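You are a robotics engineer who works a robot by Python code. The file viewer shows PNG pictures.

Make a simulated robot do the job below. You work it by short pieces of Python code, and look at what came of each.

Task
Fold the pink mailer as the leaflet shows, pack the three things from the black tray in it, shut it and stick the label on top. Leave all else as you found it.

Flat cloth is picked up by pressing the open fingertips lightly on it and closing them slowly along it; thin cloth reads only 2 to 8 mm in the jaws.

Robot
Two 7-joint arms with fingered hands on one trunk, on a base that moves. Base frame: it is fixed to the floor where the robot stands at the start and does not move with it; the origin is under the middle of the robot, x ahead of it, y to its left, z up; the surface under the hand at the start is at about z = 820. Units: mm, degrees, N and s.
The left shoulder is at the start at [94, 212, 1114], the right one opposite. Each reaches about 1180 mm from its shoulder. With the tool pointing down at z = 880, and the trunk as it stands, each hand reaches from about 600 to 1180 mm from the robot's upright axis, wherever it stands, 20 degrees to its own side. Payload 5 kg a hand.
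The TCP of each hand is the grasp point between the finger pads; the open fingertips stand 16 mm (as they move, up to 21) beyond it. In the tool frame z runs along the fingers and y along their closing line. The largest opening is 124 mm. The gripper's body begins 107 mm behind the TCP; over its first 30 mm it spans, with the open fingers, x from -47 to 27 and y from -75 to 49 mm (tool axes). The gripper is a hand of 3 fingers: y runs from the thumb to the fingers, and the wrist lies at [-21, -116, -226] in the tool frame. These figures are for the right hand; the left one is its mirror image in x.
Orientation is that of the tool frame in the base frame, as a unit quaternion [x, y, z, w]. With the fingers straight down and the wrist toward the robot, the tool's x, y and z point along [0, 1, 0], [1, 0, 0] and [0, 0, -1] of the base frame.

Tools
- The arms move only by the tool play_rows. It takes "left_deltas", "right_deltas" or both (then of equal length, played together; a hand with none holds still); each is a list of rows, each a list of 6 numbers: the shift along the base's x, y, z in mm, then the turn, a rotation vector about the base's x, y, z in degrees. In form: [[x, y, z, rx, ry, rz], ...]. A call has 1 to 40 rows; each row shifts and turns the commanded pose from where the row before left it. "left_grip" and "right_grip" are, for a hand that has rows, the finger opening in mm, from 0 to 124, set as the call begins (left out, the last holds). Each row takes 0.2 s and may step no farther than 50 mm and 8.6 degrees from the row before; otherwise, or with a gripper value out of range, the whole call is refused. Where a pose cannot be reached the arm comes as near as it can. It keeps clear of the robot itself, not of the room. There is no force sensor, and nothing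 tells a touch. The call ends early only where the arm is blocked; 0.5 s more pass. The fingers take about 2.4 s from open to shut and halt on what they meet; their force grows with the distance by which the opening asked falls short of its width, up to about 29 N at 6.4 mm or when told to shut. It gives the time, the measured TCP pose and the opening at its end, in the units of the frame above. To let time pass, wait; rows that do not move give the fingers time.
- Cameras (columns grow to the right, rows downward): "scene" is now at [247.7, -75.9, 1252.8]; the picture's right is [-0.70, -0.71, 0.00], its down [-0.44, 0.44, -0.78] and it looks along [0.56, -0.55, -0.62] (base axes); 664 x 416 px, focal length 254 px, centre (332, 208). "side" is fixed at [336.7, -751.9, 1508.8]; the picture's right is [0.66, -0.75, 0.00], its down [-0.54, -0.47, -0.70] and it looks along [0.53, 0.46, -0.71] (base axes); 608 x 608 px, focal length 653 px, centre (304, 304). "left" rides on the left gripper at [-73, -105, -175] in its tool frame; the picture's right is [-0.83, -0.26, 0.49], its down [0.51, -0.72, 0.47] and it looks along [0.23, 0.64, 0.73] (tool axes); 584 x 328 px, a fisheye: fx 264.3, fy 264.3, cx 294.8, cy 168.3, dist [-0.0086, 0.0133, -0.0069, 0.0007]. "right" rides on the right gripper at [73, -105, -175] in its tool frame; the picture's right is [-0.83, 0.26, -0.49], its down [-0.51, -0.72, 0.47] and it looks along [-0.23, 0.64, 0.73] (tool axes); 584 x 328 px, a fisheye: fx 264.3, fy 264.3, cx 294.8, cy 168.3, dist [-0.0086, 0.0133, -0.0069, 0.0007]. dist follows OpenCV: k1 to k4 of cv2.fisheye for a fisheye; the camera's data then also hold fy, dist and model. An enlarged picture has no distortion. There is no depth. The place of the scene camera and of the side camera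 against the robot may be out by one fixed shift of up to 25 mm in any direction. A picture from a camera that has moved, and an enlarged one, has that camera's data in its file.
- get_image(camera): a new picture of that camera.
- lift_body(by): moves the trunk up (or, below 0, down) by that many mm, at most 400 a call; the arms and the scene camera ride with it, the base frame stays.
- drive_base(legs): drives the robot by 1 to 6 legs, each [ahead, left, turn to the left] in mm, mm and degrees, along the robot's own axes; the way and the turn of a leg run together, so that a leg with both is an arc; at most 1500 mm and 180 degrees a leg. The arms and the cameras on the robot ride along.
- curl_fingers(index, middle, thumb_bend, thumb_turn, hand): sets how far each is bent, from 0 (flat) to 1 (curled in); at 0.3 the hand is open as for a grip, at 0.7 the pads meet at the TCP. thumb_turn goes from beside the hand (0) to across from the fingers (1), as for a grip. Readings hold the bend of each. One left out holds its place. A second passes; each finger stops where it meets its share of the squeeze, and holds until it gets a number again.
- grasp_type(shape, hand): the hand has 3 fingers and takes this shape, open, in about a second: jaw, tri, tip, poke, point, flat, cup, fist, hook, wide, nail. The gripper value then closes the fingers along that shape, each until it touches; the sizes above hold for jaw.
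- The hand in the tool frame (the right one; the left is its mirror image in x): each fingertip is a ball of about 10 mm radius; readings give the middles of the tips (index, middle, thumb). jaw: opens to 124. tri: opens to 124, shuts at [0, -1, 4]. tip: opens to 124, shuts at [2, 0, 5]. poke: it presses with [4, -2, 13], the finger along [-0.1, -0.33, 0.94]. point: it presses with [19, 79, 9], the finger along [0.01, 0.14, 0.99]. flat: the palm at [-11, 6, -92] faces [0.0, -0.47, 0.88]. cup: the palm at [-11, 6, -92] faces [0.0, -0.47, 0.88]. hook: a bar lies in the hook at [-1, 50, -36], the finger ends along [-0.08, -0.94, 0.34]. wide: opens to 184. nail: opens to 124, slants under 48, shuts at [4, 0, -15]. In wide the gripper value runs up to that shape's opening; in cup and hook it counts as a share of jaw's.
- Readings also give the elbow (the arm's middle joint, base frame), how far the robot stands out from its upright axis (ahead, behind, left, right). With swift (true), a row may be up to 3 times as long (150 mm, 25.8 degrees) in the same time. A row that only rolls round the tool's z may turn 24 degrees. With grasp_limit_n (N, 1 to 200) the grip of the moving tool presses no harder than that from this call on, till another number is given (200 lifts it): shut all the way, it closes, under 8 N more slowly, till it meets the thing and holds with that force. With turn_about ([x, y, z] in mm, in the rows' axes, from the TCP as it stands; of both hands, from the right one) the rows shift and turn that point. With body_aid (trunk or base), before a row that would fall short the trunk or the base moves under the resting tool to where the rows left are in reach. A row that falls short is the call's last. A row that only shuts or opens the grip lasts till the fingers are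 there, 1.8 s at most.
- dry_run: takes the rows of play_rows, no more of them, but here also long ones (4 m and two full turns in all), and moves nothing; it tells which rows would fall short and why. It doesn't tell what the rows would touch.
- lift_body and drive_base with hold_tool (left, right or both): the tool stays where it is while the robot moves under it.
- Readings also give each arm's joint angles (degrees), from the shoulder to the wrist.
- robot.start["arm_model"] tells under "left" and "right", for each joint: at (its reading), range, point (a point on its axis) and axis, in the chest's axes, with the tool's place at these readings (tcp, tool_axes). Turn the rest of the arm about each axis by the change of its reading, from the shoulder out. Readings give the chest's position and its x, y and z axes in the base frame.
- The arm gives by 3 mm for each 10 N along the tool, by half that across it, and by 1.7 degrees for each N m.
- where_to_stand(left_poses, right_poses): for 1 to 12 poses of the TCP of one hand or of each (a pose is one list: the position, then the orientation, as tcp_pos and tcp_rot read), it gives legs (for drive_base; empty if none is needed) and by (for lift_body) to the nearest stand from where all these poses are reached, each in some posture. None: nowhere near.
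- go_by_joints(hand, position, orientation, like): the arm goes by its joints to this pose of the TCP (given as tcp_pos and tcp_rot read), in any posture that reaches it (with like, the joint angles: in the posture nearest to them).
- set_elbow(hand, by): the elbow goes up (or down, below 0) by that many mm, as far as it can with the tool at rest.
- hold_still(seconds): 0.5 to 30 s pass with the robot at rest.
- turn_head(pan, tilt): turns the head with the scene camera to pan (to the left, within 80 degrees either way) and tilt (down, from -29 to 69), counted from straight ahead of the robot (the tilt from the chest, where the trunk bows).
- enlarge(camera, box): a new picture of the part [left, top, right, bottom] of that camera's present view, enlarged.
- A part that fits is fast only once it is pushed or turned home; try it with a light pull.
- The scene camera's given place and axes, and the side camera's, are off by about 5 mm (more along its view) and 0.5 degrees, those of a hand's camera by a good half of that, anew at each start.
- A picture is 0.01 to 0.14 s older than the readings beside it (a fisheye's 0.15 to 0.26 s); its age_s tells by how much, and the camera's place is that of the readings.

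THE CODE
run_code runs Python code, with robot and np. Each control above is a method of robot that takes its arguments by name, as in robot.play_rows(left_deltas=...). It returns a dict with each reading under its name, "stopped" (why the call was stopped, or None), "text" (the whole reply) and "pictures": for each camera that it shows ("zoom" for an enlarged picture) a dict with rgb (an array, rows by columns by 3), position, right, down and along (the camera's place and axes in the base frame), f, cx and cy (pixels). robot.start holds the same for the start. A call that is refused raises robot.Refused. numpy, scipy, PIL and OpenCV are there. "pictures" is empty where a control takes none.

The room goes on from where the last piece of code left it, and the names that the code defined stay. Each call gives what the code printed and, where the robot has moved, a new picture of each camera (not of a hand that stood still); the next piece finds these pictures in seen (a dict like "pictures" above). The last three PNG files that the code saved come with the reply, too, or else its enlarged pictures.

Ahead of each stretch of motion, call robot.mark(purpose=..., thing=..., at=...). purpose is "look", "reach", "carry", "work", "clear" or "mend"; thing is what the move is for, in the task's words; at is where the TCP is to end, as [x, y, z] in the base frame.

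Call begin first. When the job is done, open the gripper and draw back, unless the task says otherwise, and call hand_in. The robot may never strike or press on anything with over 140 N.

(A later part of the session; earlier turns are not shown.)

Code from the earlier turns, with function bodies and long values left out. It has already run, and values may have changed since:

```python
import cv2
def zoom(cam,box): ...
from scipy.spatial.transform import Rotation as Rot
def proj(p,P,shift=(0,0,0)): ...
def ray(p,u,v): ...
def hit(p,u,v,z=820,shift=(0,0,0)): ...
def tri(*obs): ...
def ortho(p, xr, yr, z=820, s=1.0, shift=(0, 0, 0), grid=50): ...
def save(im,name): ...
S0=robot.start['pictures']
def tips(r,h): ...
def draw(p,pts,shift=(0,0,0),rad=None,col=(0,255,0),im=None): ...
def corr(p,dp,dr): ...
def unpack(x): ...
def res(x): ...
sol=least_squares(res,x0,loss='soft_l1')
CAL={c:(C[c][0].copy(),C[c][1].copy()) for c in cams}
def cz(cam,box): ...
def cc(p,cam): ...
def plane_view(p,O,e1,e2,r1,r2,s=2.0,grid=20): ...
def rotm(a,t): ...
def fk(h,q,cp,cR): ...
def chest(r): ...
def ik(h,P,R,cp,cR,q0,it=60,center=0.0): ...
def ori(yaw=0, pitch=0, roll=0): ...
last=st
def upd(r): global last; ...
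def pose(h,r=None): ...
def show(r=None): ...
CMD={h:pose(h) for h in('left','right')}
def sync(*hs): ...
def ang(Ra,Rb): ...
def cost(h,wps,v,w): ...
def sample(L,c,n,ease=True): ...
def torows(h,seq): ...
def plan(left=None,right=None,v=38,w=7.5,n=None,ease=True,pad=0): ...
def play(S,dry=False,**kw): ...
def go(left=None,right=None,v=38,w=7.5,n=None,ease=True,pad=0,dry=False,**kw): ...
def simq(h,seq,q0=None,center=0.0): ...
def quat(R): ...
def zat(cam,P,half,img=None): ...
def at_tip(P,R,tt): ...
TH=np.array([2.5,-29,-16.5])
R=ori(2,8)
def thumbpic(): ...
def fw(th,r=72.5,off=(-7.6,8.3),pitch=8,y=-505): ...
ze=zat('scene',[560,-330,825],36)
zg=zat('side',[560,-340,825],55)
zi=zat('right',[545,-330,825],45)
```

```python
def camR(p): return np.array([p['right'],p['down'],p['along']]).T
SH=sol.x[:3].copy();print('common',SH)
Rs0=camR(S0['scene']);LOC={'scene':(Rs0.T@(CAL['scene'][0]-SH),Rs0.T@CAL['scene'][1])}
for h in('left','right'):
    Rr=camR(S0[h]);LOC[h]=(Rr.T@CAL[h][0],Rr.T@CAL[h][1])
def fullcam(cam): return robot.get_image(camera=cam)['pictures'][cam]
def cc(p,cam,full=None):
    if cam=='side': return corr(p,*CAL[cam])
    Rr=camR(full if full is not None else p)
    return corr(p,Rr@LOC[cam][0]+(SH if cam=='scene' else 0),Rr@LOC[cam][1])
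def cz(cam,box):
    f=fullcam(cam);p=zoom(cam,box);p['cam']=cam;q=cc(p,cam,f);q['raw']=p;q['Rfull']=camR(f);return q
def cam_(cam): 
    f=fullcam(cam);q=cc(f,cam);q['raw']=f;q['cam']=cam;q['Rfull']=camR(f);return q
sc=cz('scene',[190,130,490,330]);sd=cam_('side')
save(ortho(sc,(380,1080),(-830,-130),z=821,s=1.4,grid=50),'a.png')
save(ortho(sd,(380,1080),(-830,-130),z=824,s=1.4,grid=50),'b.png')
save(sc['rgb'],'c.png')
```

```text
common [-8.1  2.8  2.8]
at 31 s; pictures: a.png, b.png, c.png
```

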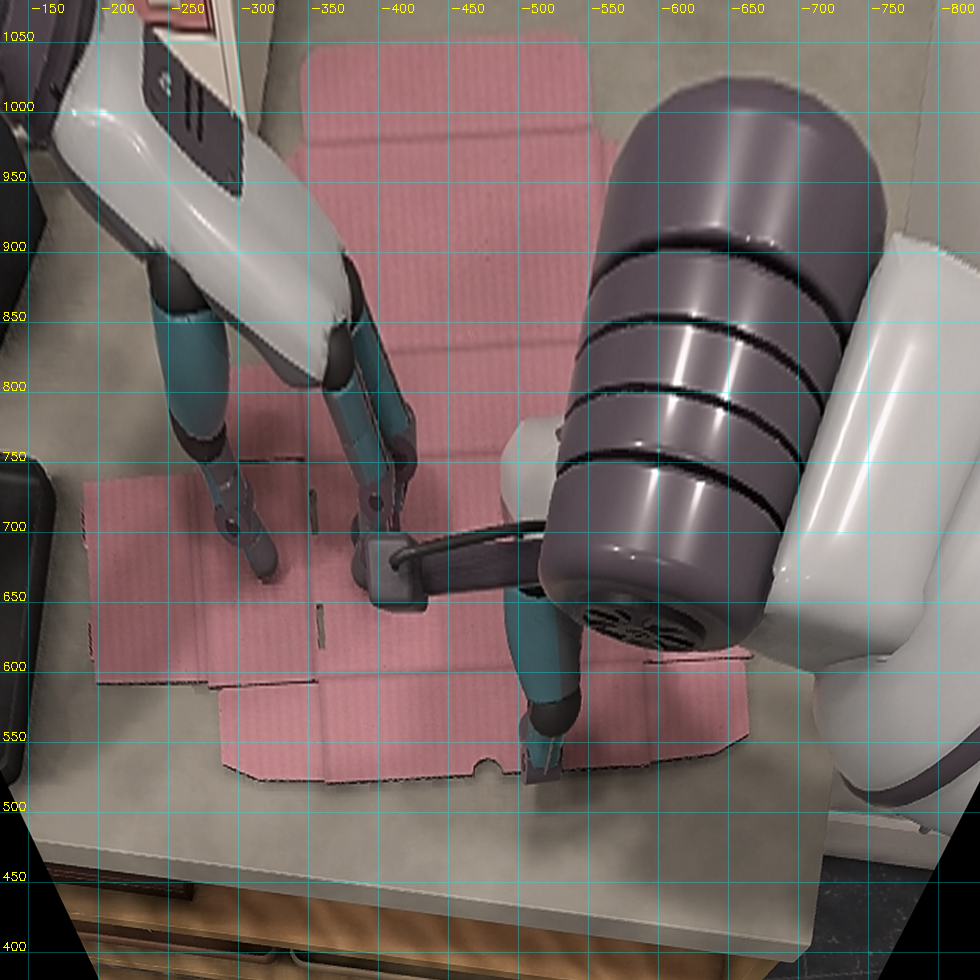

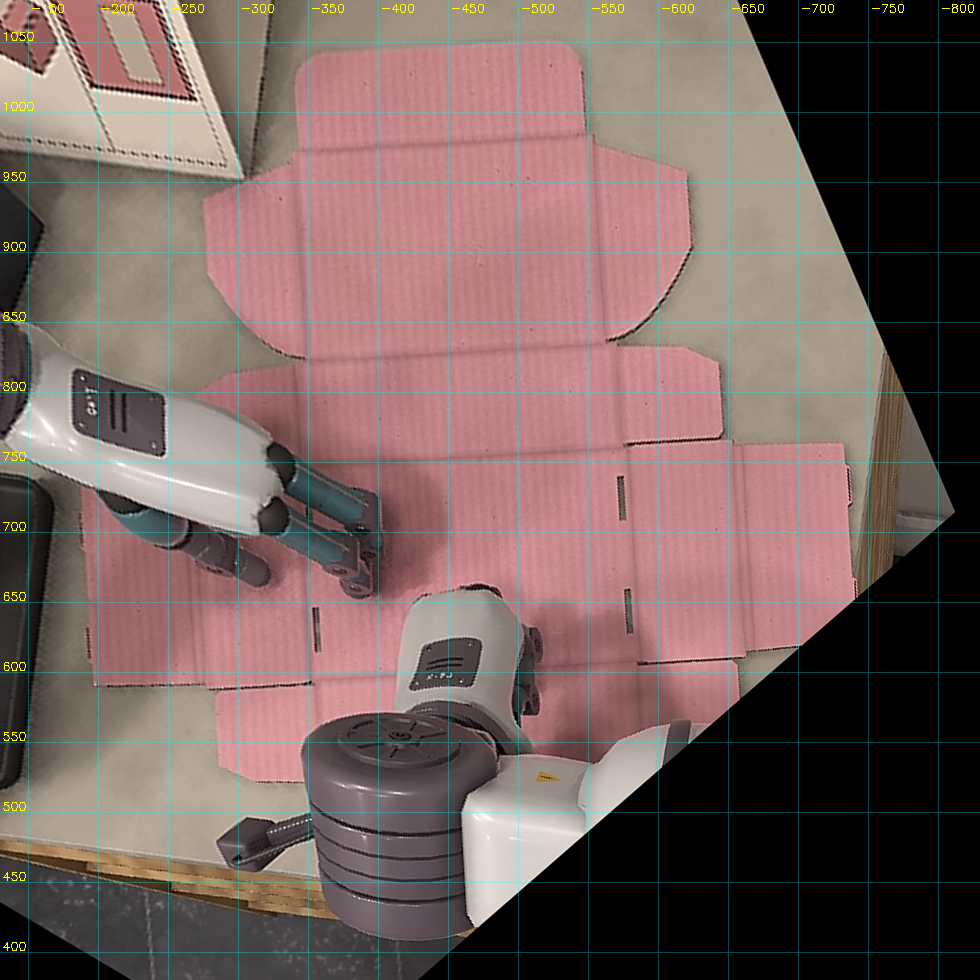

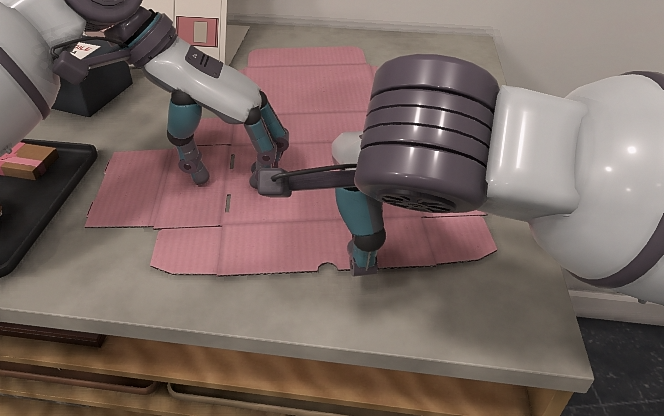

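```python
robot.mark(purpose='mend',thing='pink mailer',at=[665,-355,839])
r=upd(robot.drive_base(legs=[[-110,0,0]],hold_tool='left'));sync();show()
def Rz(a): return Rot.from_euler('z',a,degrees=True).as_matrix()
BOX=dict(c=np.array([677.8,-464.3,821.]),a=3.3)
def B(u,v,w,box=None):
    b=box or BOX;return b['c']+Rz(b['a'])@np.array([u,v,w],float)
def toB(P,box=None):
    b=box or BOX;return Rz(b['a']).T@(np.array(P,float)-b['c'])
def bo(yaw=0,pitch=0,roll=0,box=None): return ori(yaw+(box or BOX)['a'],pitch,roll)
NB=dict(c=np.array([541,-576.6,821.]),a=-7.8)
rel=toB(CMD['left'][0]);print(rel)
Lw=[([*CMD['left'][0][:2],835.5],CMD['left'][1]),(B(rel[0],rel[1],14.5,NB),Rz(NB['a']-BOX['a'])@CMD['left'][1])]
TH2=np.array([2.5,-34,-17])
pre=at_tip(B(-185,-35,20,NB),bo(0,25,box=NB),TH2);print(pre[0])
go(left=Lw,right=[pre],v=20,dry=True)
```

```text
left [ 665.  -353.6  838.3] grip 44.8 jaw [0.58, 0.56, 0.56, 1.0] q [104.  27. -55.  64.  94. -85. -60.] elb [289. -64. 977.] 
   tips [[656.4, -383.4, 834.2], [679.0, -385.1, 834.7], [664.3, -323.5, 835.4]]
right [ 447.5 -507.2  840.8] grip 35.5 nail [0.7, 0.93, 0.5, 1.0] q [104.  40. -75. 126.  40. -93.  77.] elb [ 242. -962.  985.] 
   tips [[474.1, -501.6, 857.4], [442.0, -520.2, 897.9], [418.3, -504.7, 855.4]]
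t 34.0 base [-222.9, -469.7, -0.2] chest [-145.4, -469.8, 1125.8]
[ -6.4 111.3  17.3]
[ 390.3 -593.8  840. ]
right hand would fall short: row 11 (row 11: joint 4 at its end (1 is at the shoulder); short by 3.0 mm and 1.0 degrees; the last pose is in reach with the trunk moved by 50.0 mm; with body_aid the robot looks for a place from which the rows are in reach)
left fingertips at the last pose, as now bent (base frame): [[537.0, -493.0, 830.0], [559.0, -501.0, 831.0], [557.0, -437.0, 832.0]]
right fingertips at the last pose, as now bent (base frame): [[409.0, -592.0, 865.0], [360.0, -602.0, 889.0], [357.0, -586.0, 842.0]]
at 34 s; pictures: scene, right, left, side
```

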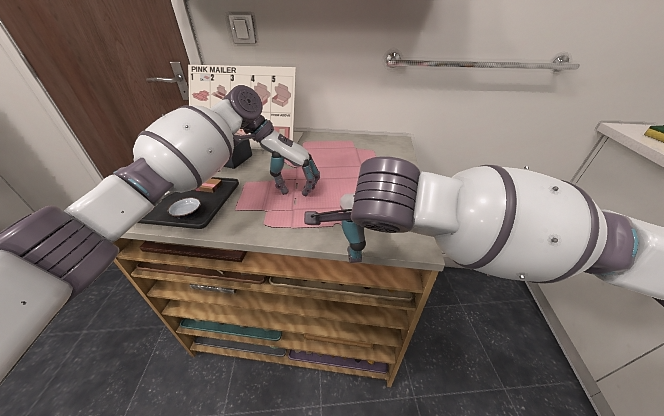

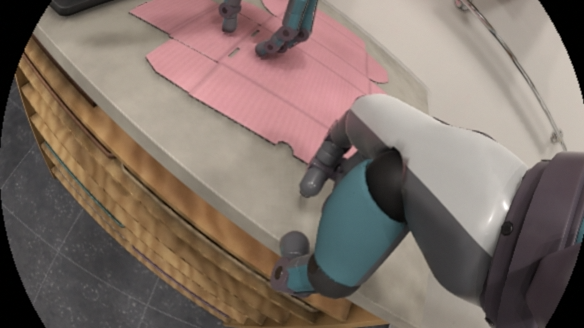

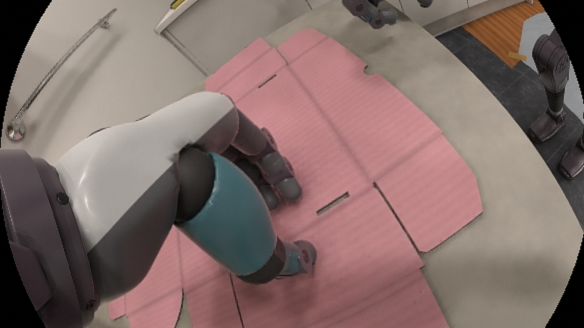

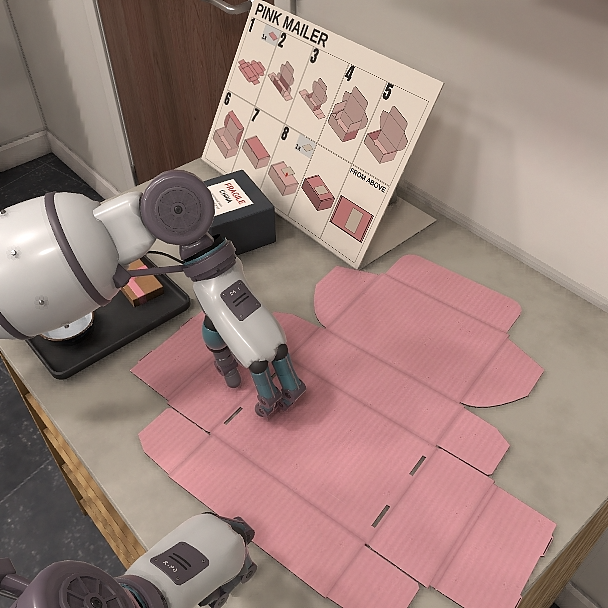

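```python
def fwall(th,r=60,pitch=25,v=-35,box=None,yaw=0):
    t=np.radians(th);u=-76.5-r*np.cos(t)-12.5*np.sin(t);w=1.5+r*np.sin(t)-12.5*np.cos(t)
    return at_tip(B(u,v,w,box),bo(yaw,pitch,box=box),TH2)
wp=[at_tip(B(-172,-35,15,NB),bo(0,20,box=NB),TH2),at_tip(B(-170,-35,-14,NB),bo(0,25,box=NB),TH2),fwall(-2,box=NB)]+[fwall(t,r=60-t/20,pitch=25-t/8,box=NB) for t in range(10,121,10)]
go(right=wp,v=12,dry=True)
for q,e,m,el in simq('right',wp)[::2]: print(q,round(e,1),el)
```

```text
every row is in reach
right fingertips at the last pose, as now bent (base frame): [[538.0, -610.0, 884.0], [497.0, -621.0, 919.0], [482.0, -603.0, 875.0]]
[ 98.6  51.  -81.1 141.5  13.4 -98.   88.8] 0.0 [  168.6 -1031.    974.9]
[ 96.8  51.1 -84.2 136.9   4.4 -92.9  89.7] 0.0 [  163.1 -1031.1   964.1]
[ 99.   51.1 -81.8 137.5  10.8 -93.9  88.2] 0.0 [  168.8 -1031.6   977. ]
[101.1  51.1 -79.5 136.7  16.9 -93.9  86.5] 0.0 [  174.5 -1031.3   989.2]
[103.   50.8 -77.5 134.6  22.5 -93.1  84.6] 0.0 [  180.1 -1030.1   999.9]
[104.5  50.4 -76.  131.7  27.3 -91.9  82.5] 0.0 [  185.5 -1027.8  1007.9]
[105.4  49.8 -75.  128.1  31.2 -90.3  80.3] 0.0 [  190.8 -1024.3  1012.4]
[105.8  49.  -74.6 124.4  34.2 -88.6  78.2] 0.0 [  195.9 -1019.9  1013.6]
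at 34 s; pictures: scene, side
```

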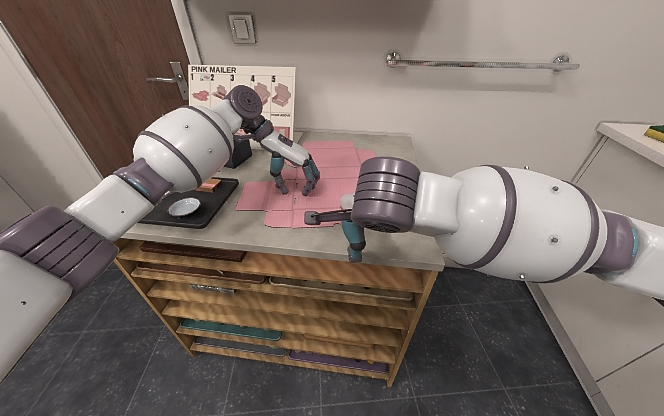

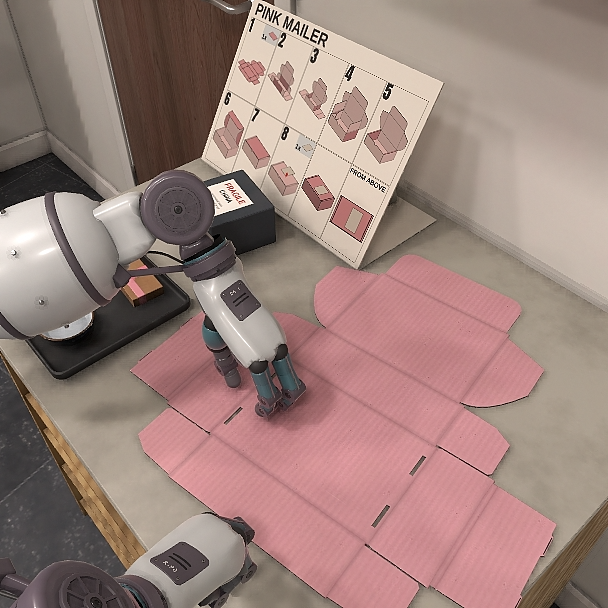

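```python
robot.mark(purpose='mend',thing='pink mailer',at=B(rel[0],rel[1],18,NB).round().tolist())
p,R=CMD['left']
go(left=[(p+[0,0,2.5],R)],right=[wp[0]],v=25,right_grip=46,left_grip=50)
show();print(last['right_fingertips'])
```

```text
left at [ 666.1 -354.4  839.3] err [ 1.1 -0.8 -1.5] rot err 0.1 grip 50.6
right at [ 403.6 -595.   830.4] err [ 0.7  0.5 -1.3] rot err 0.2 grip 45.6
left [ 666.1 -354.4  839.3] grip 50.6 jaw [0.53, 0.54, 0.53, 1.0] q [104.  27. -54.  64.  94. -85. -60.] elb [291. -67. 978.] 
   tips [[658.1, -389.3, 834.0], [680.3, -388.9, 834.8], [665.4, -318.3, 836.5]]
right [ 403.6 -595.   830.4] grip 45.6 nail [0.65, 0.93, 0.45, 1.0] q [ 98.  51. -81. 141.  13. -98.  89.] elb [  167. -1032.   972.] 
   tips [[430.1, -596.3, 855.7], [379.0, -604.6, 883.0], [367.9, -586.6, 834.1]]
t 35.8 base [-223.0, -469.7, -0.2] chest [-144.5, -469.1, 1126.6]
[[2.4, 33.5, -14.8], [-12.8, -3.7, -57.3], [3.4, -33.1, -15.9]]
at 36 s; pictures: scene, right, left, side
```

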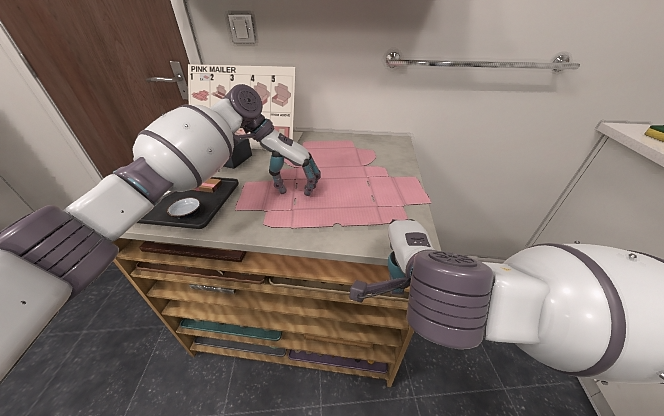

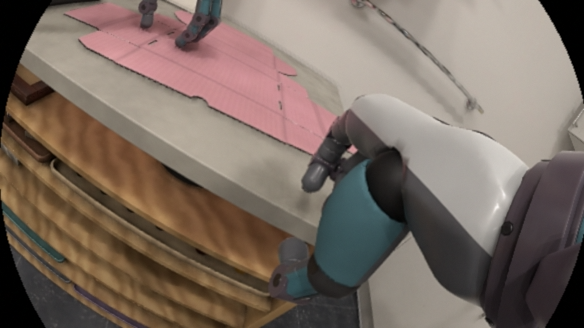

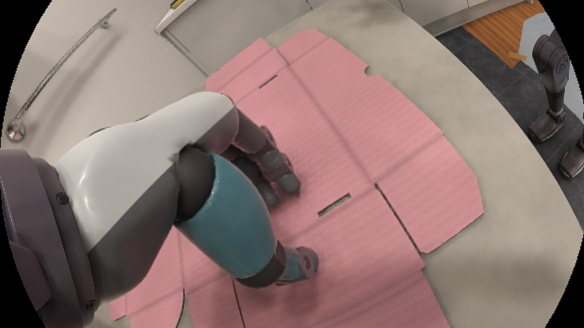

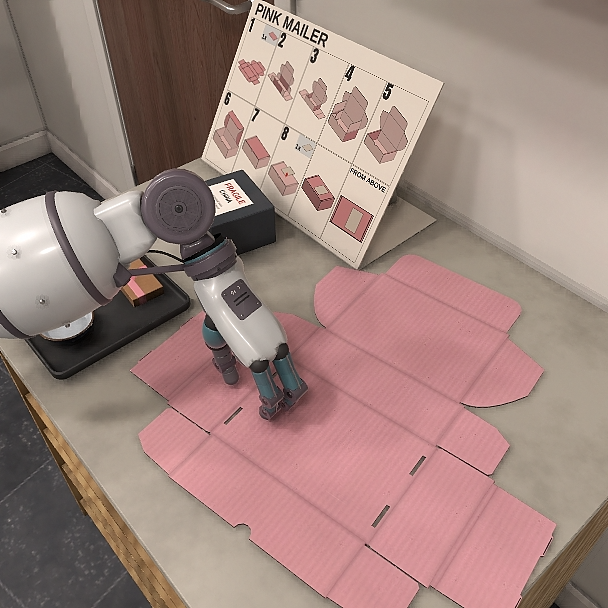

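```python
p0,RL0=CMD['left'];rel=toB(p0);print(rel)
def dragpose(s,dz):
    b=dict(c=BOX['c']+(NB['c']-BOX['c'])*s,a=BOX['a']+(NB['a']-BOX['a'])*s)
    return (B(rel[0],rel[1],rel[2]+dz,b),Rz(b['a']-BOX['a'])@RL0)
go(left=[dragpose(0,-2),dragpose(0.25,-2)],v=10,ease=False)
show()
save(ortho(cam_('side'),(380,1080),(-830,-130),z=824,s=1.4,grid=50),'b.png')
```

```text
[ -6.4 111.3  19.8]
left at [ 638.9 -381.8  839.1] err [ 2.7 -0.6  0.3] rot err 0.2 grip 52.2
left [ 638.9 -381.8  839.1] grip 52.2 jaw [0.54, 0.54, 0.53, 1.0] q [102.  28. -54.  70.  93. -85. -57.] elb [282. -59. 968.] 
   tips [[628.1, -417.4, 835.3], [653.1, -416.7, 835.4], [639.9, -345.7, 836.2]]
right [ 403.6 -595.1  830.6] grip 45.6 nail [0.65, 0.93, 0.45, 1.0] q [ 98.  51. -81. 141.  13. -98.  89.] elb [  167. -1032.   972.] 
   tips [[430.2, -596.4, 855.8], [379.3, -604.6, 883.3], [367.9, -586.7, 834.4]]
t 37.2 base [-223.0, -469.8, -0.2] chest [-144.8, -469.2, 1126.7]
at 37 s; pictures: scene, left, side, b.png
```

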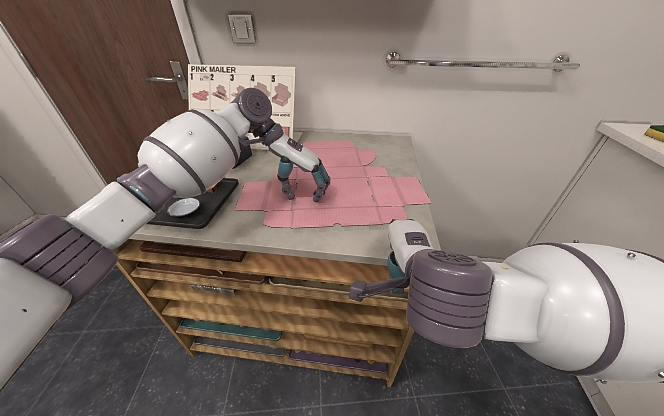

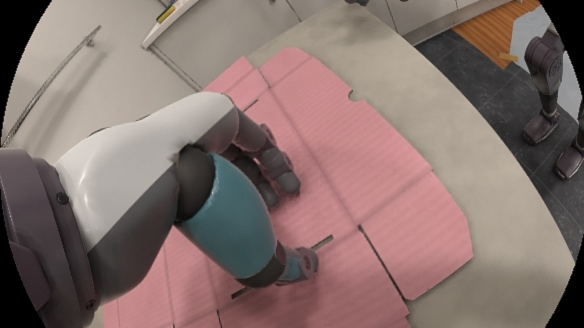

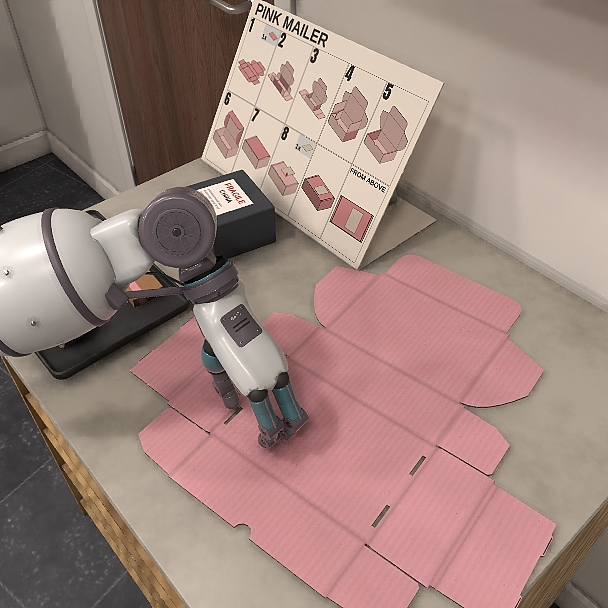

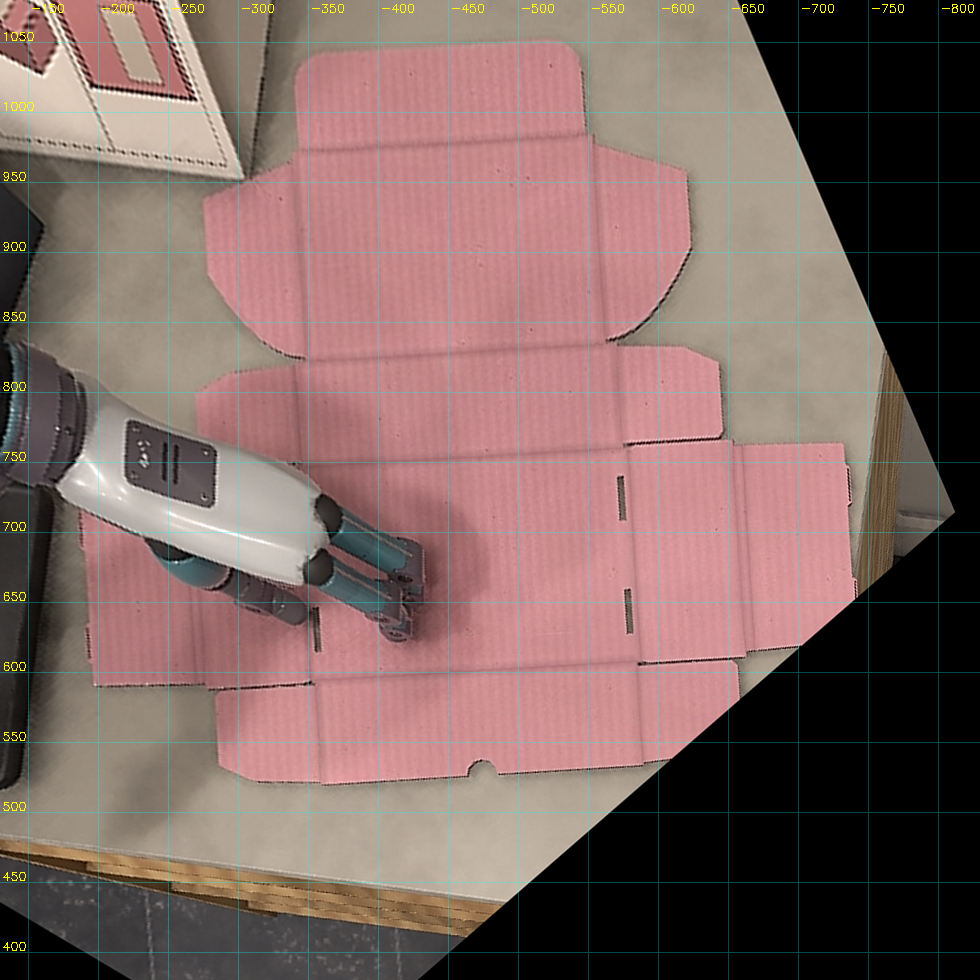

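```python
go(left=[(CMD['left'][0]+[8,6,14],CMD['left'][1]),(B(-12,105,30),bo(-90))],v=12,left_grip=104,pad=2)
show();print(last['left_fingertips'])
```

```text
left at [ 659.3 -360.6  851.8] err [-0.5 -0.4  0.8] rot err 0.4 grip 105.0
left [ 659.3 -360.6  851.8] grip 105.0 jaw [0.36, 0.37, 0.37, 0.98] q [103.  28. -54.  68.  92. -84. -55.] elb [286. -58. 976.] 
   tips [[654.6, -422.8, 847.0], [678.0, -421.3, 846.1], [656.0, -296.9, 847.6]]
right [ 403.7 -595.   830.4] grip 45.6 nail [0.65, 0.93, 0.45, 1.0] q [ 98.  51. -81. 141.  13. -98.  89.] elb [  167. -1032.   972.] 
   tips [[430.3, -596.3, 855.6], [379.4, -604.5, 883.1], [368.0, -586.6, 834.2]]
t 39.0 base [-223.0, -469.8, -0.2] chest [-144.7, -469.2, 1126.7]
[[-7.9, 61.9, 4.9], [15.5, 61.6, 5.8], [0.0, -63.8, 4.1]]
at 39 s; pictures: scene, left, side
```

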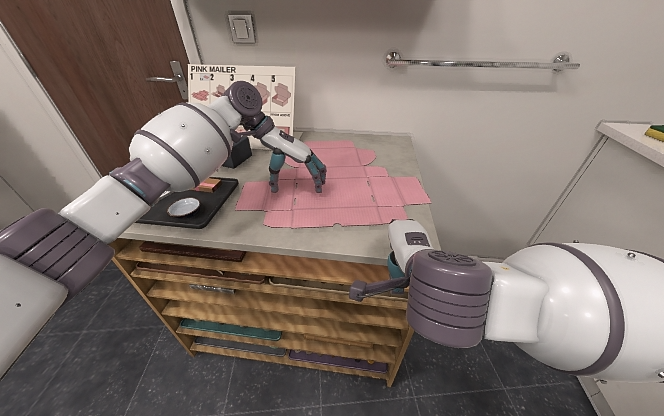

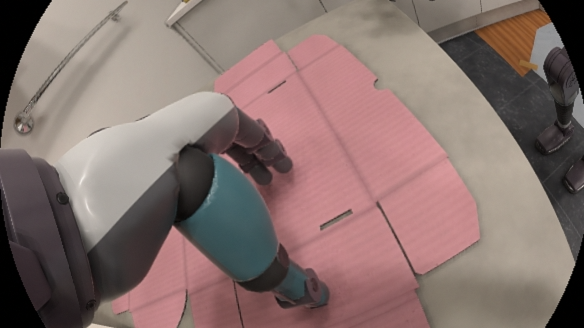

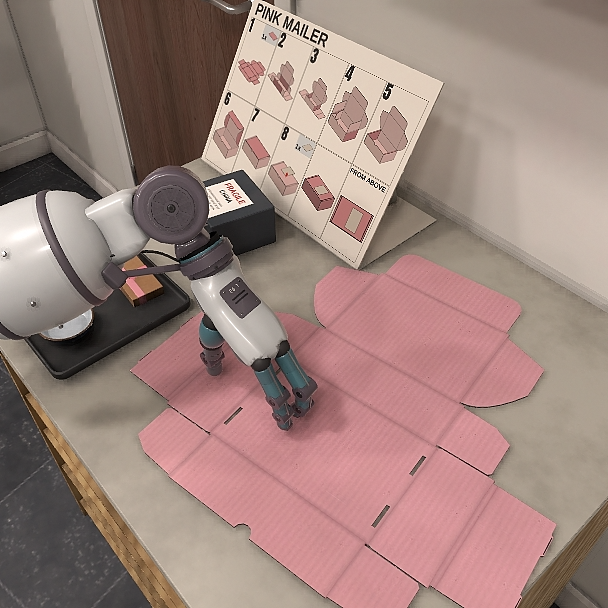

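```python
rel=np.array([-12,105,14.5]);RL0=bo(-90)
go(left=[dragpose(0,0)],v=6,ease=False)
go(left=[dragpose(0.25,0)],v=10,ease=False)
show()
save(ortho(cam_('side'),(380,1080),(-830,-130),z=824,s=1.4,grid=50),'b.png')
```

```text
left at [ 660.9 -362.2  838.1] err [ 1.1 -2.   2.6] rot err 0.5 grip 104.7
left at [ 632.3 -388.1  837. ] err [ 1.7 -0.6  1.5] rot err 1.0 grip 105.6
left [ 632.3 -388.1  837. ] grip 105.6 jaw [0.36, 0.36, 0.37, 0.98] q [101.  29. -54.  73.  93. -82. -53.] elb [278. -56. 962.] 
   tips [[625.5, -450.2, 833.0], [648.0, -449.6, 832.9], [631.2, -324.4, 832.0]]
right [ 403.4 -594.8  830.7] grip 45.6 nail [0.65, 0.93, 0.45, 1.0] q [ 98.  51. -81. 141.  13. -98.  89.] elb [  168. -1034.   973.] 
   tips [[430.0, -596.1, 855.9], [379.1, -604.3, 883.4], [367.7, -586.4, 834.5]]
t 41.2 base [-222.9, -469.8, -0.2] chest [-146.1, -469.3, 1128.1]
at 41 s; pictures: scene, left, side, b.png
```

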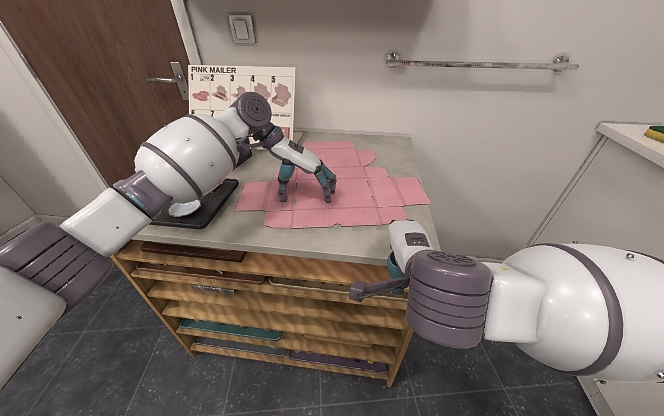

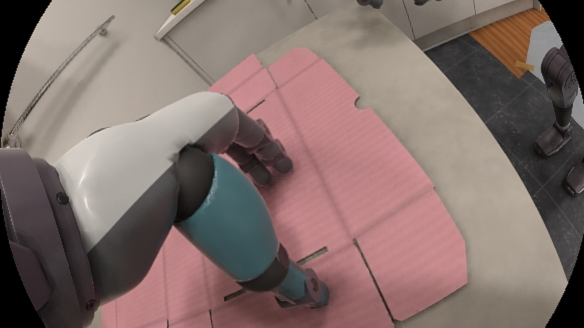

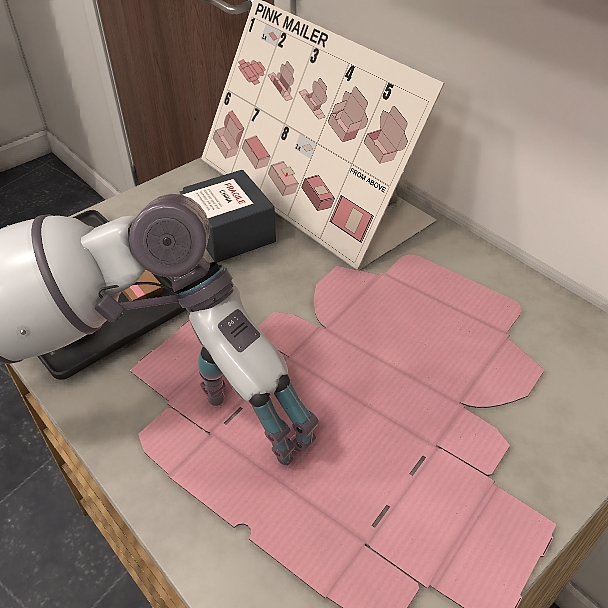

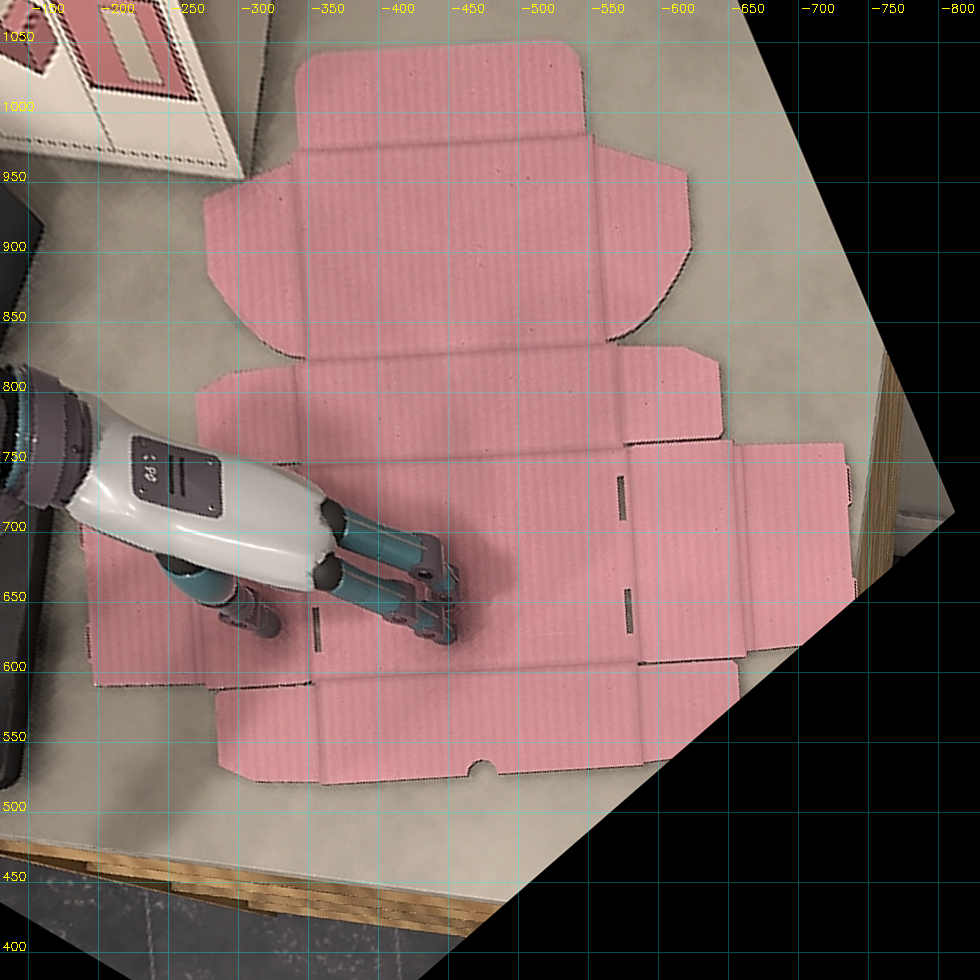

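```python
IL=np.array([-8,48,5.2]);IR=np.array([2,50,4.])
RLd=bo(-40,-7,3);RRd=bo(20,-7)
Lp=[(CMD['left'][0]+[0,0,18],CMD['left'][1]),at_tip(B(94,202,28),RLd,IL)]
Rp=[at_tip([520,-620,885],bo(5,10),IR),at_tip(B(92,-215,30),RRd,IR)]
robot.mark(purpose='mend',thing='pink mailer',at=Lp[-1][0].round().tolist())
S=plan(left=Lp,right=Rp);play(S,dry=True)
play(S,left_grip=76,right_grip=80)
show();print(last['left_fingertips'],last['right_fingertips'])
```

```text
every row is in reach
left fingertips at the last pose, as now bent (base frame): [[772.0, -266.0, 847.0], [786.0, -248.0, 848.0], [677.0, -187.0, 863.0]]
right fingertips at the last pose, as now bent (base frame): [[768.0, -678.0, 872.0], [745.0, -705.0, 918.0], [707.0, -704.0, 881.0]]
left at [ 727.5 -224.5  858.7] err [ 0.7 -1.3 -1.7] rot err 0.0 grip 77.5
right at [ 738.9 -692.3  860.4] err [ 1.2  2.6 -0.7] rot err 0.5 grip 80.1
left [ 727.5 -224.5  858.7] grip 77.5 jaw [0.45, 0.45, 0.45, 0.99] q [106.  36. -58.  70.  71. -74. -11.] elb [ 262.   -0. 1005.] 
   tips [[760.7, -258.4, 847.2], [775.2, -239.9, 848.1], [688.0, -195.6, 860.9]]
right [ 738.9 -692.3  860.4] grip 80.1 nail [0.44, 0.93, 0.45, 0.99] q [115.  37. -74.  69.  76. -67.   8.] elb [ 270. -939. 1059.] 
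   tips [[783.3, -673.5, 848.9], [747.4, -702.8, 917.7], [692.2, -711.8, 862.6]]
t 44.8 base [-223.0, -469.8, -0.2] chest [-145.6, -470.7, 1126.5]
[[-7.9, 47.9, 5.3], [15.6, 48.5, 5.6], [-0.3, -48.8, 3.7]] [[-0.2, 49.3, 5.2], [-12.8, -3.7, -57.3], [0.4, -50.5, 4.3]]
at 45 s; pictures: scene, right, left, side
```

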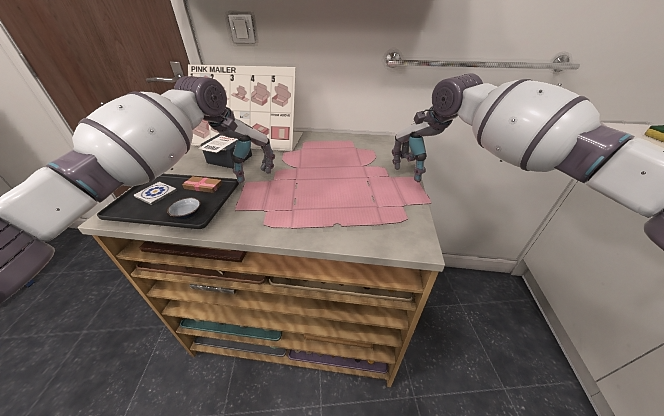

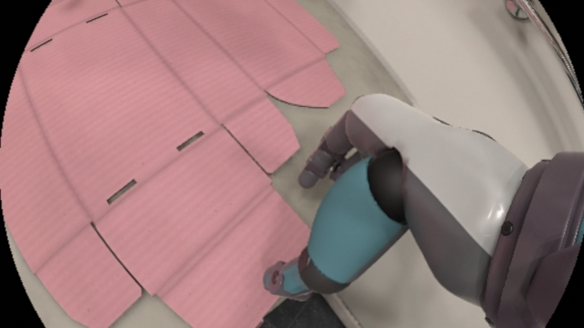

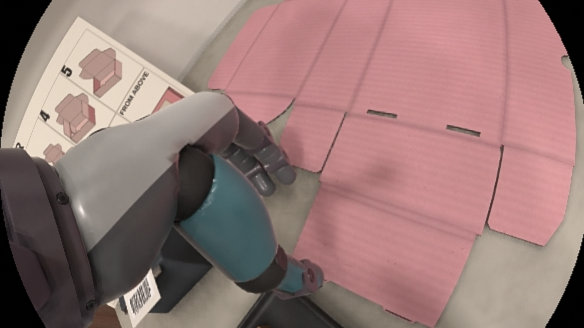

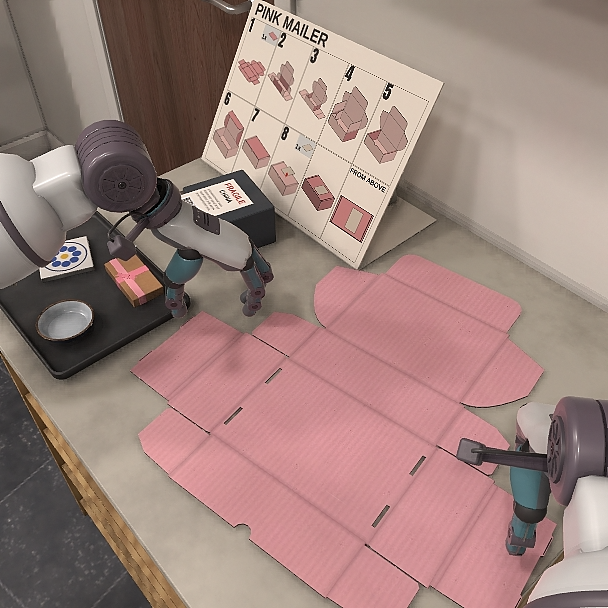

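```python
IL=np.array([-7.9,47.9,5.3]);IR=np.array([-0.2,49.3,5.2])
def midbox(s): return dict(c=BOX['c']+(NB['c']-BOX['c'])*s,a=BOX['a']+(NB['a']-BOX['a'])*s)
def dragL(s,u=85,v=192.6,w=9.3): b=midbox(s);return at_tip(B(u,v,w,b),bo(-40,-7,3,box=b),IL)
def dragR(s,u=80.6,v=-215,w=9.3): b=midbox(s);return at_tip(B(u,v,w,b),bo(20,-7,box=b),IR)
robot.mark(purpose='work',thing='pink mailer',at=dragL(1)[0].round().tolist())
go(left=[dragL(0,92,200),dragL(0),dragL(0.3)],right=[dragR(0,90),dragR(0),dragR(0.3)],v=8)
show()
```

```text
left at [ 692.2 -268.9  842.6] err [1.5 0.8 0.8] rot err 0.3 grip 75.2
right at [ 670.1 -728.4  843.8] err [-1.7  0.9  2.3] rot err 0.3 grip 77.2
left [ 692.2 -268.9  842.6] grip 75.2 jaw [0.46, 0.45, 0.45, 0.99] q [103.  37. -58.  78.  69. -74.  -7.] elb [252.   5. 985.] 
   tips [[722.3, -304.9, 832.4], [739.0, -286.9, 832.1], [654.4, -237.9, 844.7]]
right [ 670.1 -728.4  843.8] grip 77.2 nail [0.44, 0.93, 0.45, 0.99] q [112.  47. -75.  84.  73. -66.  17.] elb [  219. -1008.  1048.] 
   tips [[715.5, -711.9, 832.5], [677.8, -739.4, 901.1], [622.4, -745.5, 845.8]]
t 48.0 base [-222.9, -469.7, -0.2] chest [-144.9, -469.7, 1127.0]
at 48 s; pictures: scene, right, left, side
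```

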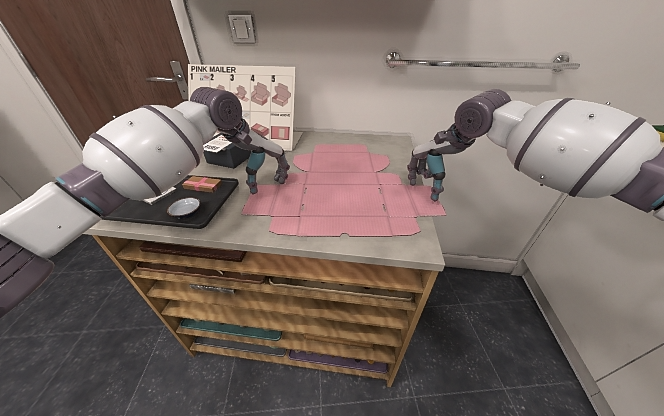

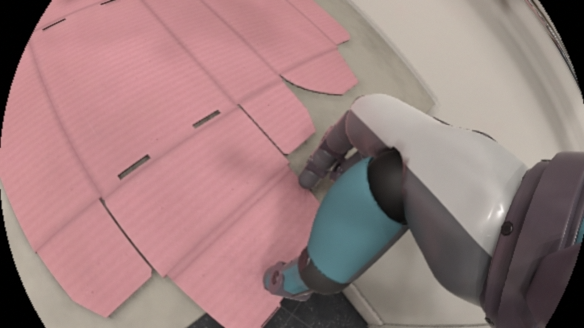

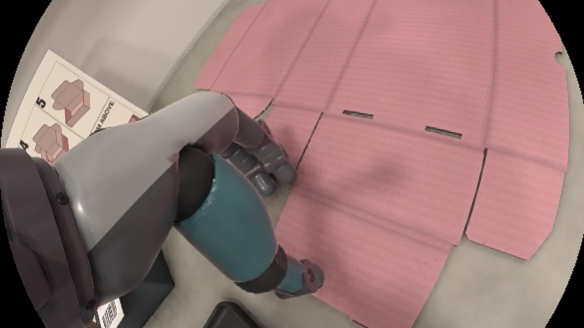

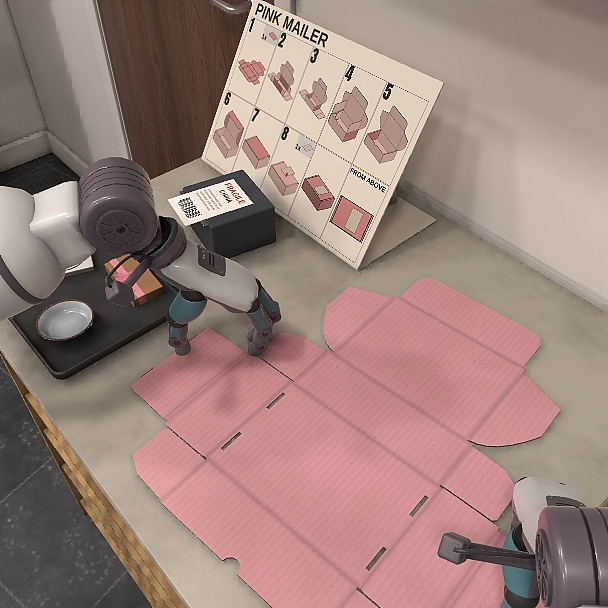

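```python
ANG0=dict(F=0,K=0,eFL=0,eFR=0,eKL=0,eKR=0,oL=0,oR=0,sL=0,sR=0,iL=0,iR=0,lid=0,dL=0,dR=0,tuck=0)
def hinge(T,p,ax,a):
    R=rotm(ax,np.radians(a));M=np.eye(4);M[:3,:3]=R;M[:3,3]=np.array(p)-R@np.array(p);return T@M
def panels(A,box=None,w=2.7):
    A={**ANG0,**A};b=box or BOX;T0=np.eye(4);T0[:3,:3]=Rz(b['a']);T0[:3,3]=b['c'];hz=2.0
    out={}
    def add(n,T,pts): out[n]=np.array([(T@[u,v,w,1])[:3] for u,v in pts])
    add('floor',T0,[(-76.5,-117.5),(76.5,-117.5),(76.5,117.5),(-76.5,117.5)])
    TF=hinge(T0,[-76.5,0,hz],[0,1,0],A['F']);add('F',TF,[(-76.5,-114.5),(-151.5,-114.5),(-151.5,-11),(-141,0),(-151.5,11),(-151.5,114.5),(-76.5,114.5)])
    TK=hinge(T0,[76.5,0,hz],[0,-1,0],A['K']);add('K',TK,[(76.5,-114.5),(151.5,-114.5),(151.5,114.5),(76.5,114.5)])
    TL=hinge(TK,[151.5,0,hz],[0,-1,0],A['lid']);add('lid',TL,[(151.5,-107),(301.5,-107),(301.5,107),(151.5,107)])
    add('tuck',hinge(TL,[301.5,0,hz],[0,-1,0],A['tuck']),[(301.5,-102),(355,-102),(366,-96),(371,-85),(371,85),(366,96),(355,102),(301.5,102)])
    for s,n in((1,'L'),(-1,'R')):
        for sg,T,k in((-1,TF,'F'),(1,TK,'K')):
            add('e'+k+n,hinge(T,[0,114.5*s,hz],[s,0,0],A['e'+k+n]),[(sg*u,s*v) for u,v in[(80,114.5),(80,183),(83,186),(133,186),(146,162),(149,114.5)]])
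        To=hinge(T0,[0,117.5*s,hz],[s,0,0],A['o'+n]);add('o'+n,To,[(u,s*v) for u,v in[(-78,117.5),(-78,193),(78,193),(78,117.5)]])
        Ts=hinge(To,[0,193*s,hz],[s,0,0],A['s'+n]);add('s'+n,Ts,[(u,s*v) for u,v in[(-74.5,193),(-74.5,199.5),(74.5,199.5),(74.5,193)]])
        Ti=hinge(Ts,[0,199.5*s,hz],[s,0,0],A['i'+n]);add('i'+n,Ti,[(u,s*v) for u,v in[(-74.5,199.5),(-71,272),(-55,272),(-54,275),(-27,275),(-26,272),(26,272),(27,275),(54,275),(55,272),(71,272),(74.5,199.5)]])
        add('d'+n,hinge(TL,[0,107*s,hz],[s,0,0],A['d'+n]),[(u,s*v) for u,v in[(153,107),(156,121),(168,137),(190,156),(217,173),(270,173),(294,107)]])
        for k,sg in(('F',-1),('K',1)): add('slot'+k+n,T0,[(sg*u,s*v) for u,v in[(25,109),(56,109),(56,113.5),(25,113.5)]])
    return out
def overlay(p,A={},box=None,col=(0,255,0),only=None):
    im=p['rgb'].copy()
    for n,P in panels(A,box).items():
        if only and n not in only: continue
        Q=np.vstack([np.linspace(a,b,8,endpoint=False) for a,b in zip(P,np.roll(P,-1,0))])
        if np.min((Q-p['position'])@p['along'])<10: continue
        uv=proj(p,Q);cv2.polylines(im,[np.round(uv*16).astype(np.int32)],True,col,1,cv2.LINE_AA,4)
    return im
def pink(p):
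    a=p['rgb'].astype(float);return ((a[...,0]-a[...,1])/(a[...,0]+1)>0.17)&(a[...,0]>95)&(a[...,2]>0.85*a[...,1])
def fitflat(p,box,names=None,A={}):
    m=cv2.GaussianBlur(pink(p).astype(np.float32),(0,0),1.5)
    from scipy.ndimage import map_coordinates
    from scipy.optimize import minimize
    P0=panels(A,dict(c=np.zeros(3),a=0));ins=[];outs=[]
    allp=[P for n,P in P0.items() if not n.startswith('slot')]
    def inside(q): return any(cv2.pointPolygonTest(P[:,:2].astype(np.float32),(float(q[0]),float(q[1])),False)>=0 for P in allp if np.ptp(P[:,2])<1)
    for n,P in P0.items():
        if n.startswith('slot') or np.ptp(P[:,2])>1 or(names and n not in names):continue
        for a,b in zip(P,np.roll(P,-1,0)):
            L=np.linalg.norm(b-a)
            if L<10:continue
            nrm=np.cross((b-a)/L,[0,0,1])
            for t in np.arange(3,L-2,4):
                q=a+(b-a)*t/L
                for s in(1,-1):
                    if inside(q+s*2*nrm) and not inside(q-s*2*nrm) and not inside(q-s*8*nrm):
                        for d in(1,3): ins.append(q+s*d*nrm);outs.append(q-s*d*nrm)
    ins=np.array(ins);outs=np.array(outs)
    def f(x):
        R=Rz(x[2]/3);c=np.array([x[0],x[1],821]);v=[]
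        for Q in(ins,outs):
            uv=proj(p,Q@R.T+c);v.append(map_coordinates(m,[uv[:,1],uv[:,0]],order=1,mode='constant'))
        return -np.mean(v[0]-v[1])
    best=None
    for dx in(-12,0,12):
        for dy in(-12,0,12):
            x0=np.array([box['c'][0]+dx,box['c'][1]+dy,box['a']*3])
            r=minimize(f,x0,method='Nelder-Mead',options=dict(initial_simplex=x0+np.vstack([np.zeros(3),np.eye(3)*5]),xatol=0.1,fatol=1e-4))
            if best is None or r.fun<best.fun:best=r
    print('fit',best.x[:2],round(best.x[2]/3,2),round(-best.fun,2))
    return dict(c=np.array([best.x[0],best.x[1],821]),a=best.x[2]/3)
sd=cam_('side');sc=cz('scene',[230,125,460,270]);print(midbox(0.3))
b1=fitflat(sd,midbox(0.3));b2=fitflat(sc,midbox(0.3))
for h in('left','right'): fitflat(cam_(h),b1)
print(toB(tips(last,'left')[0],b1),toB(tips(last,'right')[0],b1))
save(overlay(sd,{},b1),'a.png');save(overlay(sc,{},b2),'b.png')
za=zat('left',tips(last,'left')[0],35);save(za['rgb'],'c.png')
```

```text
{'c': array([ 636.8, -498. ,  821. ]), 'a': -0.029999999999999805}
fit [ 642.6 -491.6] -0.38 0.38
fit [ 641.3 -495.7] -0.56 0.43
fit [ 641.4 -491.9] -0.46 0.2
fit [ 642.4 -495.2] -0.12 0.23
[ 78.5 187.3  11.4] [  74.3 -219.7   11.5]
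at 48 s; pictures: a.png, b.png, c.png
```

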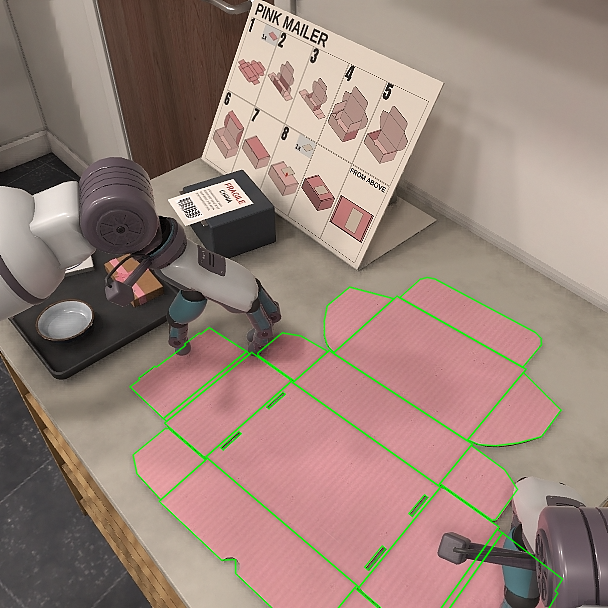

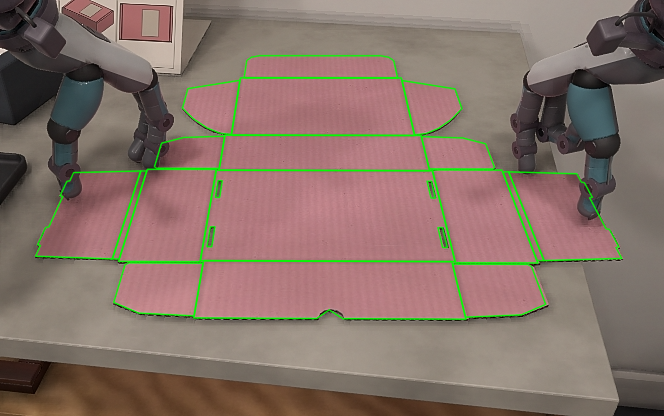

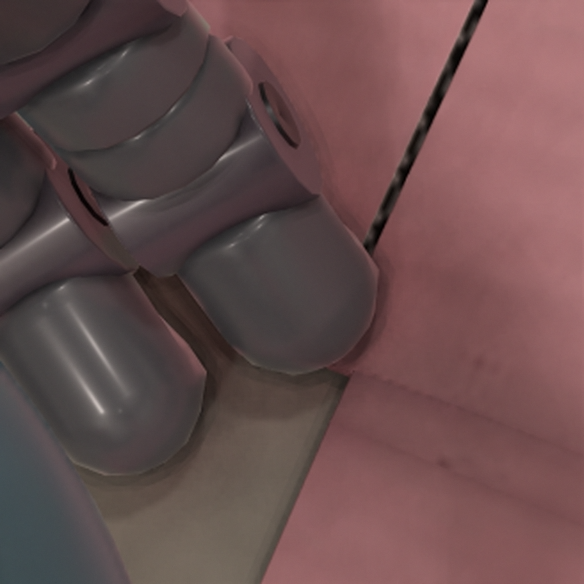

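```python
go(left=[dragL(0.45,83,191,8.8),dragL(1,80,189,8.8)],right=[dragR(0.45,79,w=8.8),dragR(1,76,w=8.8)],v=11)
show()
sd=cam_('side');sc=cz('scene',[250,135,500,292]);print(NB)
b1=fitflat(sd,NB);b2=fitflat(sc,NB)
for h in('left','right'): fitflat(cam_(h),b2)
print(toB(tips(last,'left')[0],b2),toB(tips(last,'right')[0],b2))
save(overlay(sc,{},b2),'b.png')
```

```text
left at [ 621.6 -361.   840.7] err [ 1.8 -0.4 -0.6] rot err 0.7 grip 75.5
right at [ 538.5 -809.   840.6] err [-1.4  0.9 -0.4] rot err 0.2 grip 79.2
left [ 621.6 -361.   840.7] grip 75.5 jaw [0.46, 0.45, 0.45, 0.99] q [102.  37. -60.  91.  69. -75.  -1.] elb [250.   0. 972.] 
   tips [[646.1, -400.3, 830.3], [665.7, -385.1, 830.6], [588.2, -325.3, 842.4]]
right [ 538.5 -809.   840.6] grip 79.2 nail [0.44, 0.93, 0.45, 0.99] q [109.  66. -75. 106.  70. -66.  30.] elb [   95. -1100.  1063.] 
   tips [[586.8, -798.3, 829.7], [544.4, -820.9, 897.9], [488.9, -819.2, 842.5]]
t 51.7 base [-223.0, -469.7, -0.2] chest [-145.1, -469.6, 1127.1]
{'c': array([ 541. , -576.6,  821. ]), 'a': -7.8}
fit [ 544.7 -572.1] -7.67 0.36
fit [ 542.9 -575.5] -7.9 0.42
fit [ 543.6 -572.2] -7.65 0.18
fit [ 541.7 -576.7] -7.33 0.2
[ 78.  187.8   9.3] [  74.  -214.6    8.7]
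at 52 s; pictures: scene, right, left, side, b.png
```

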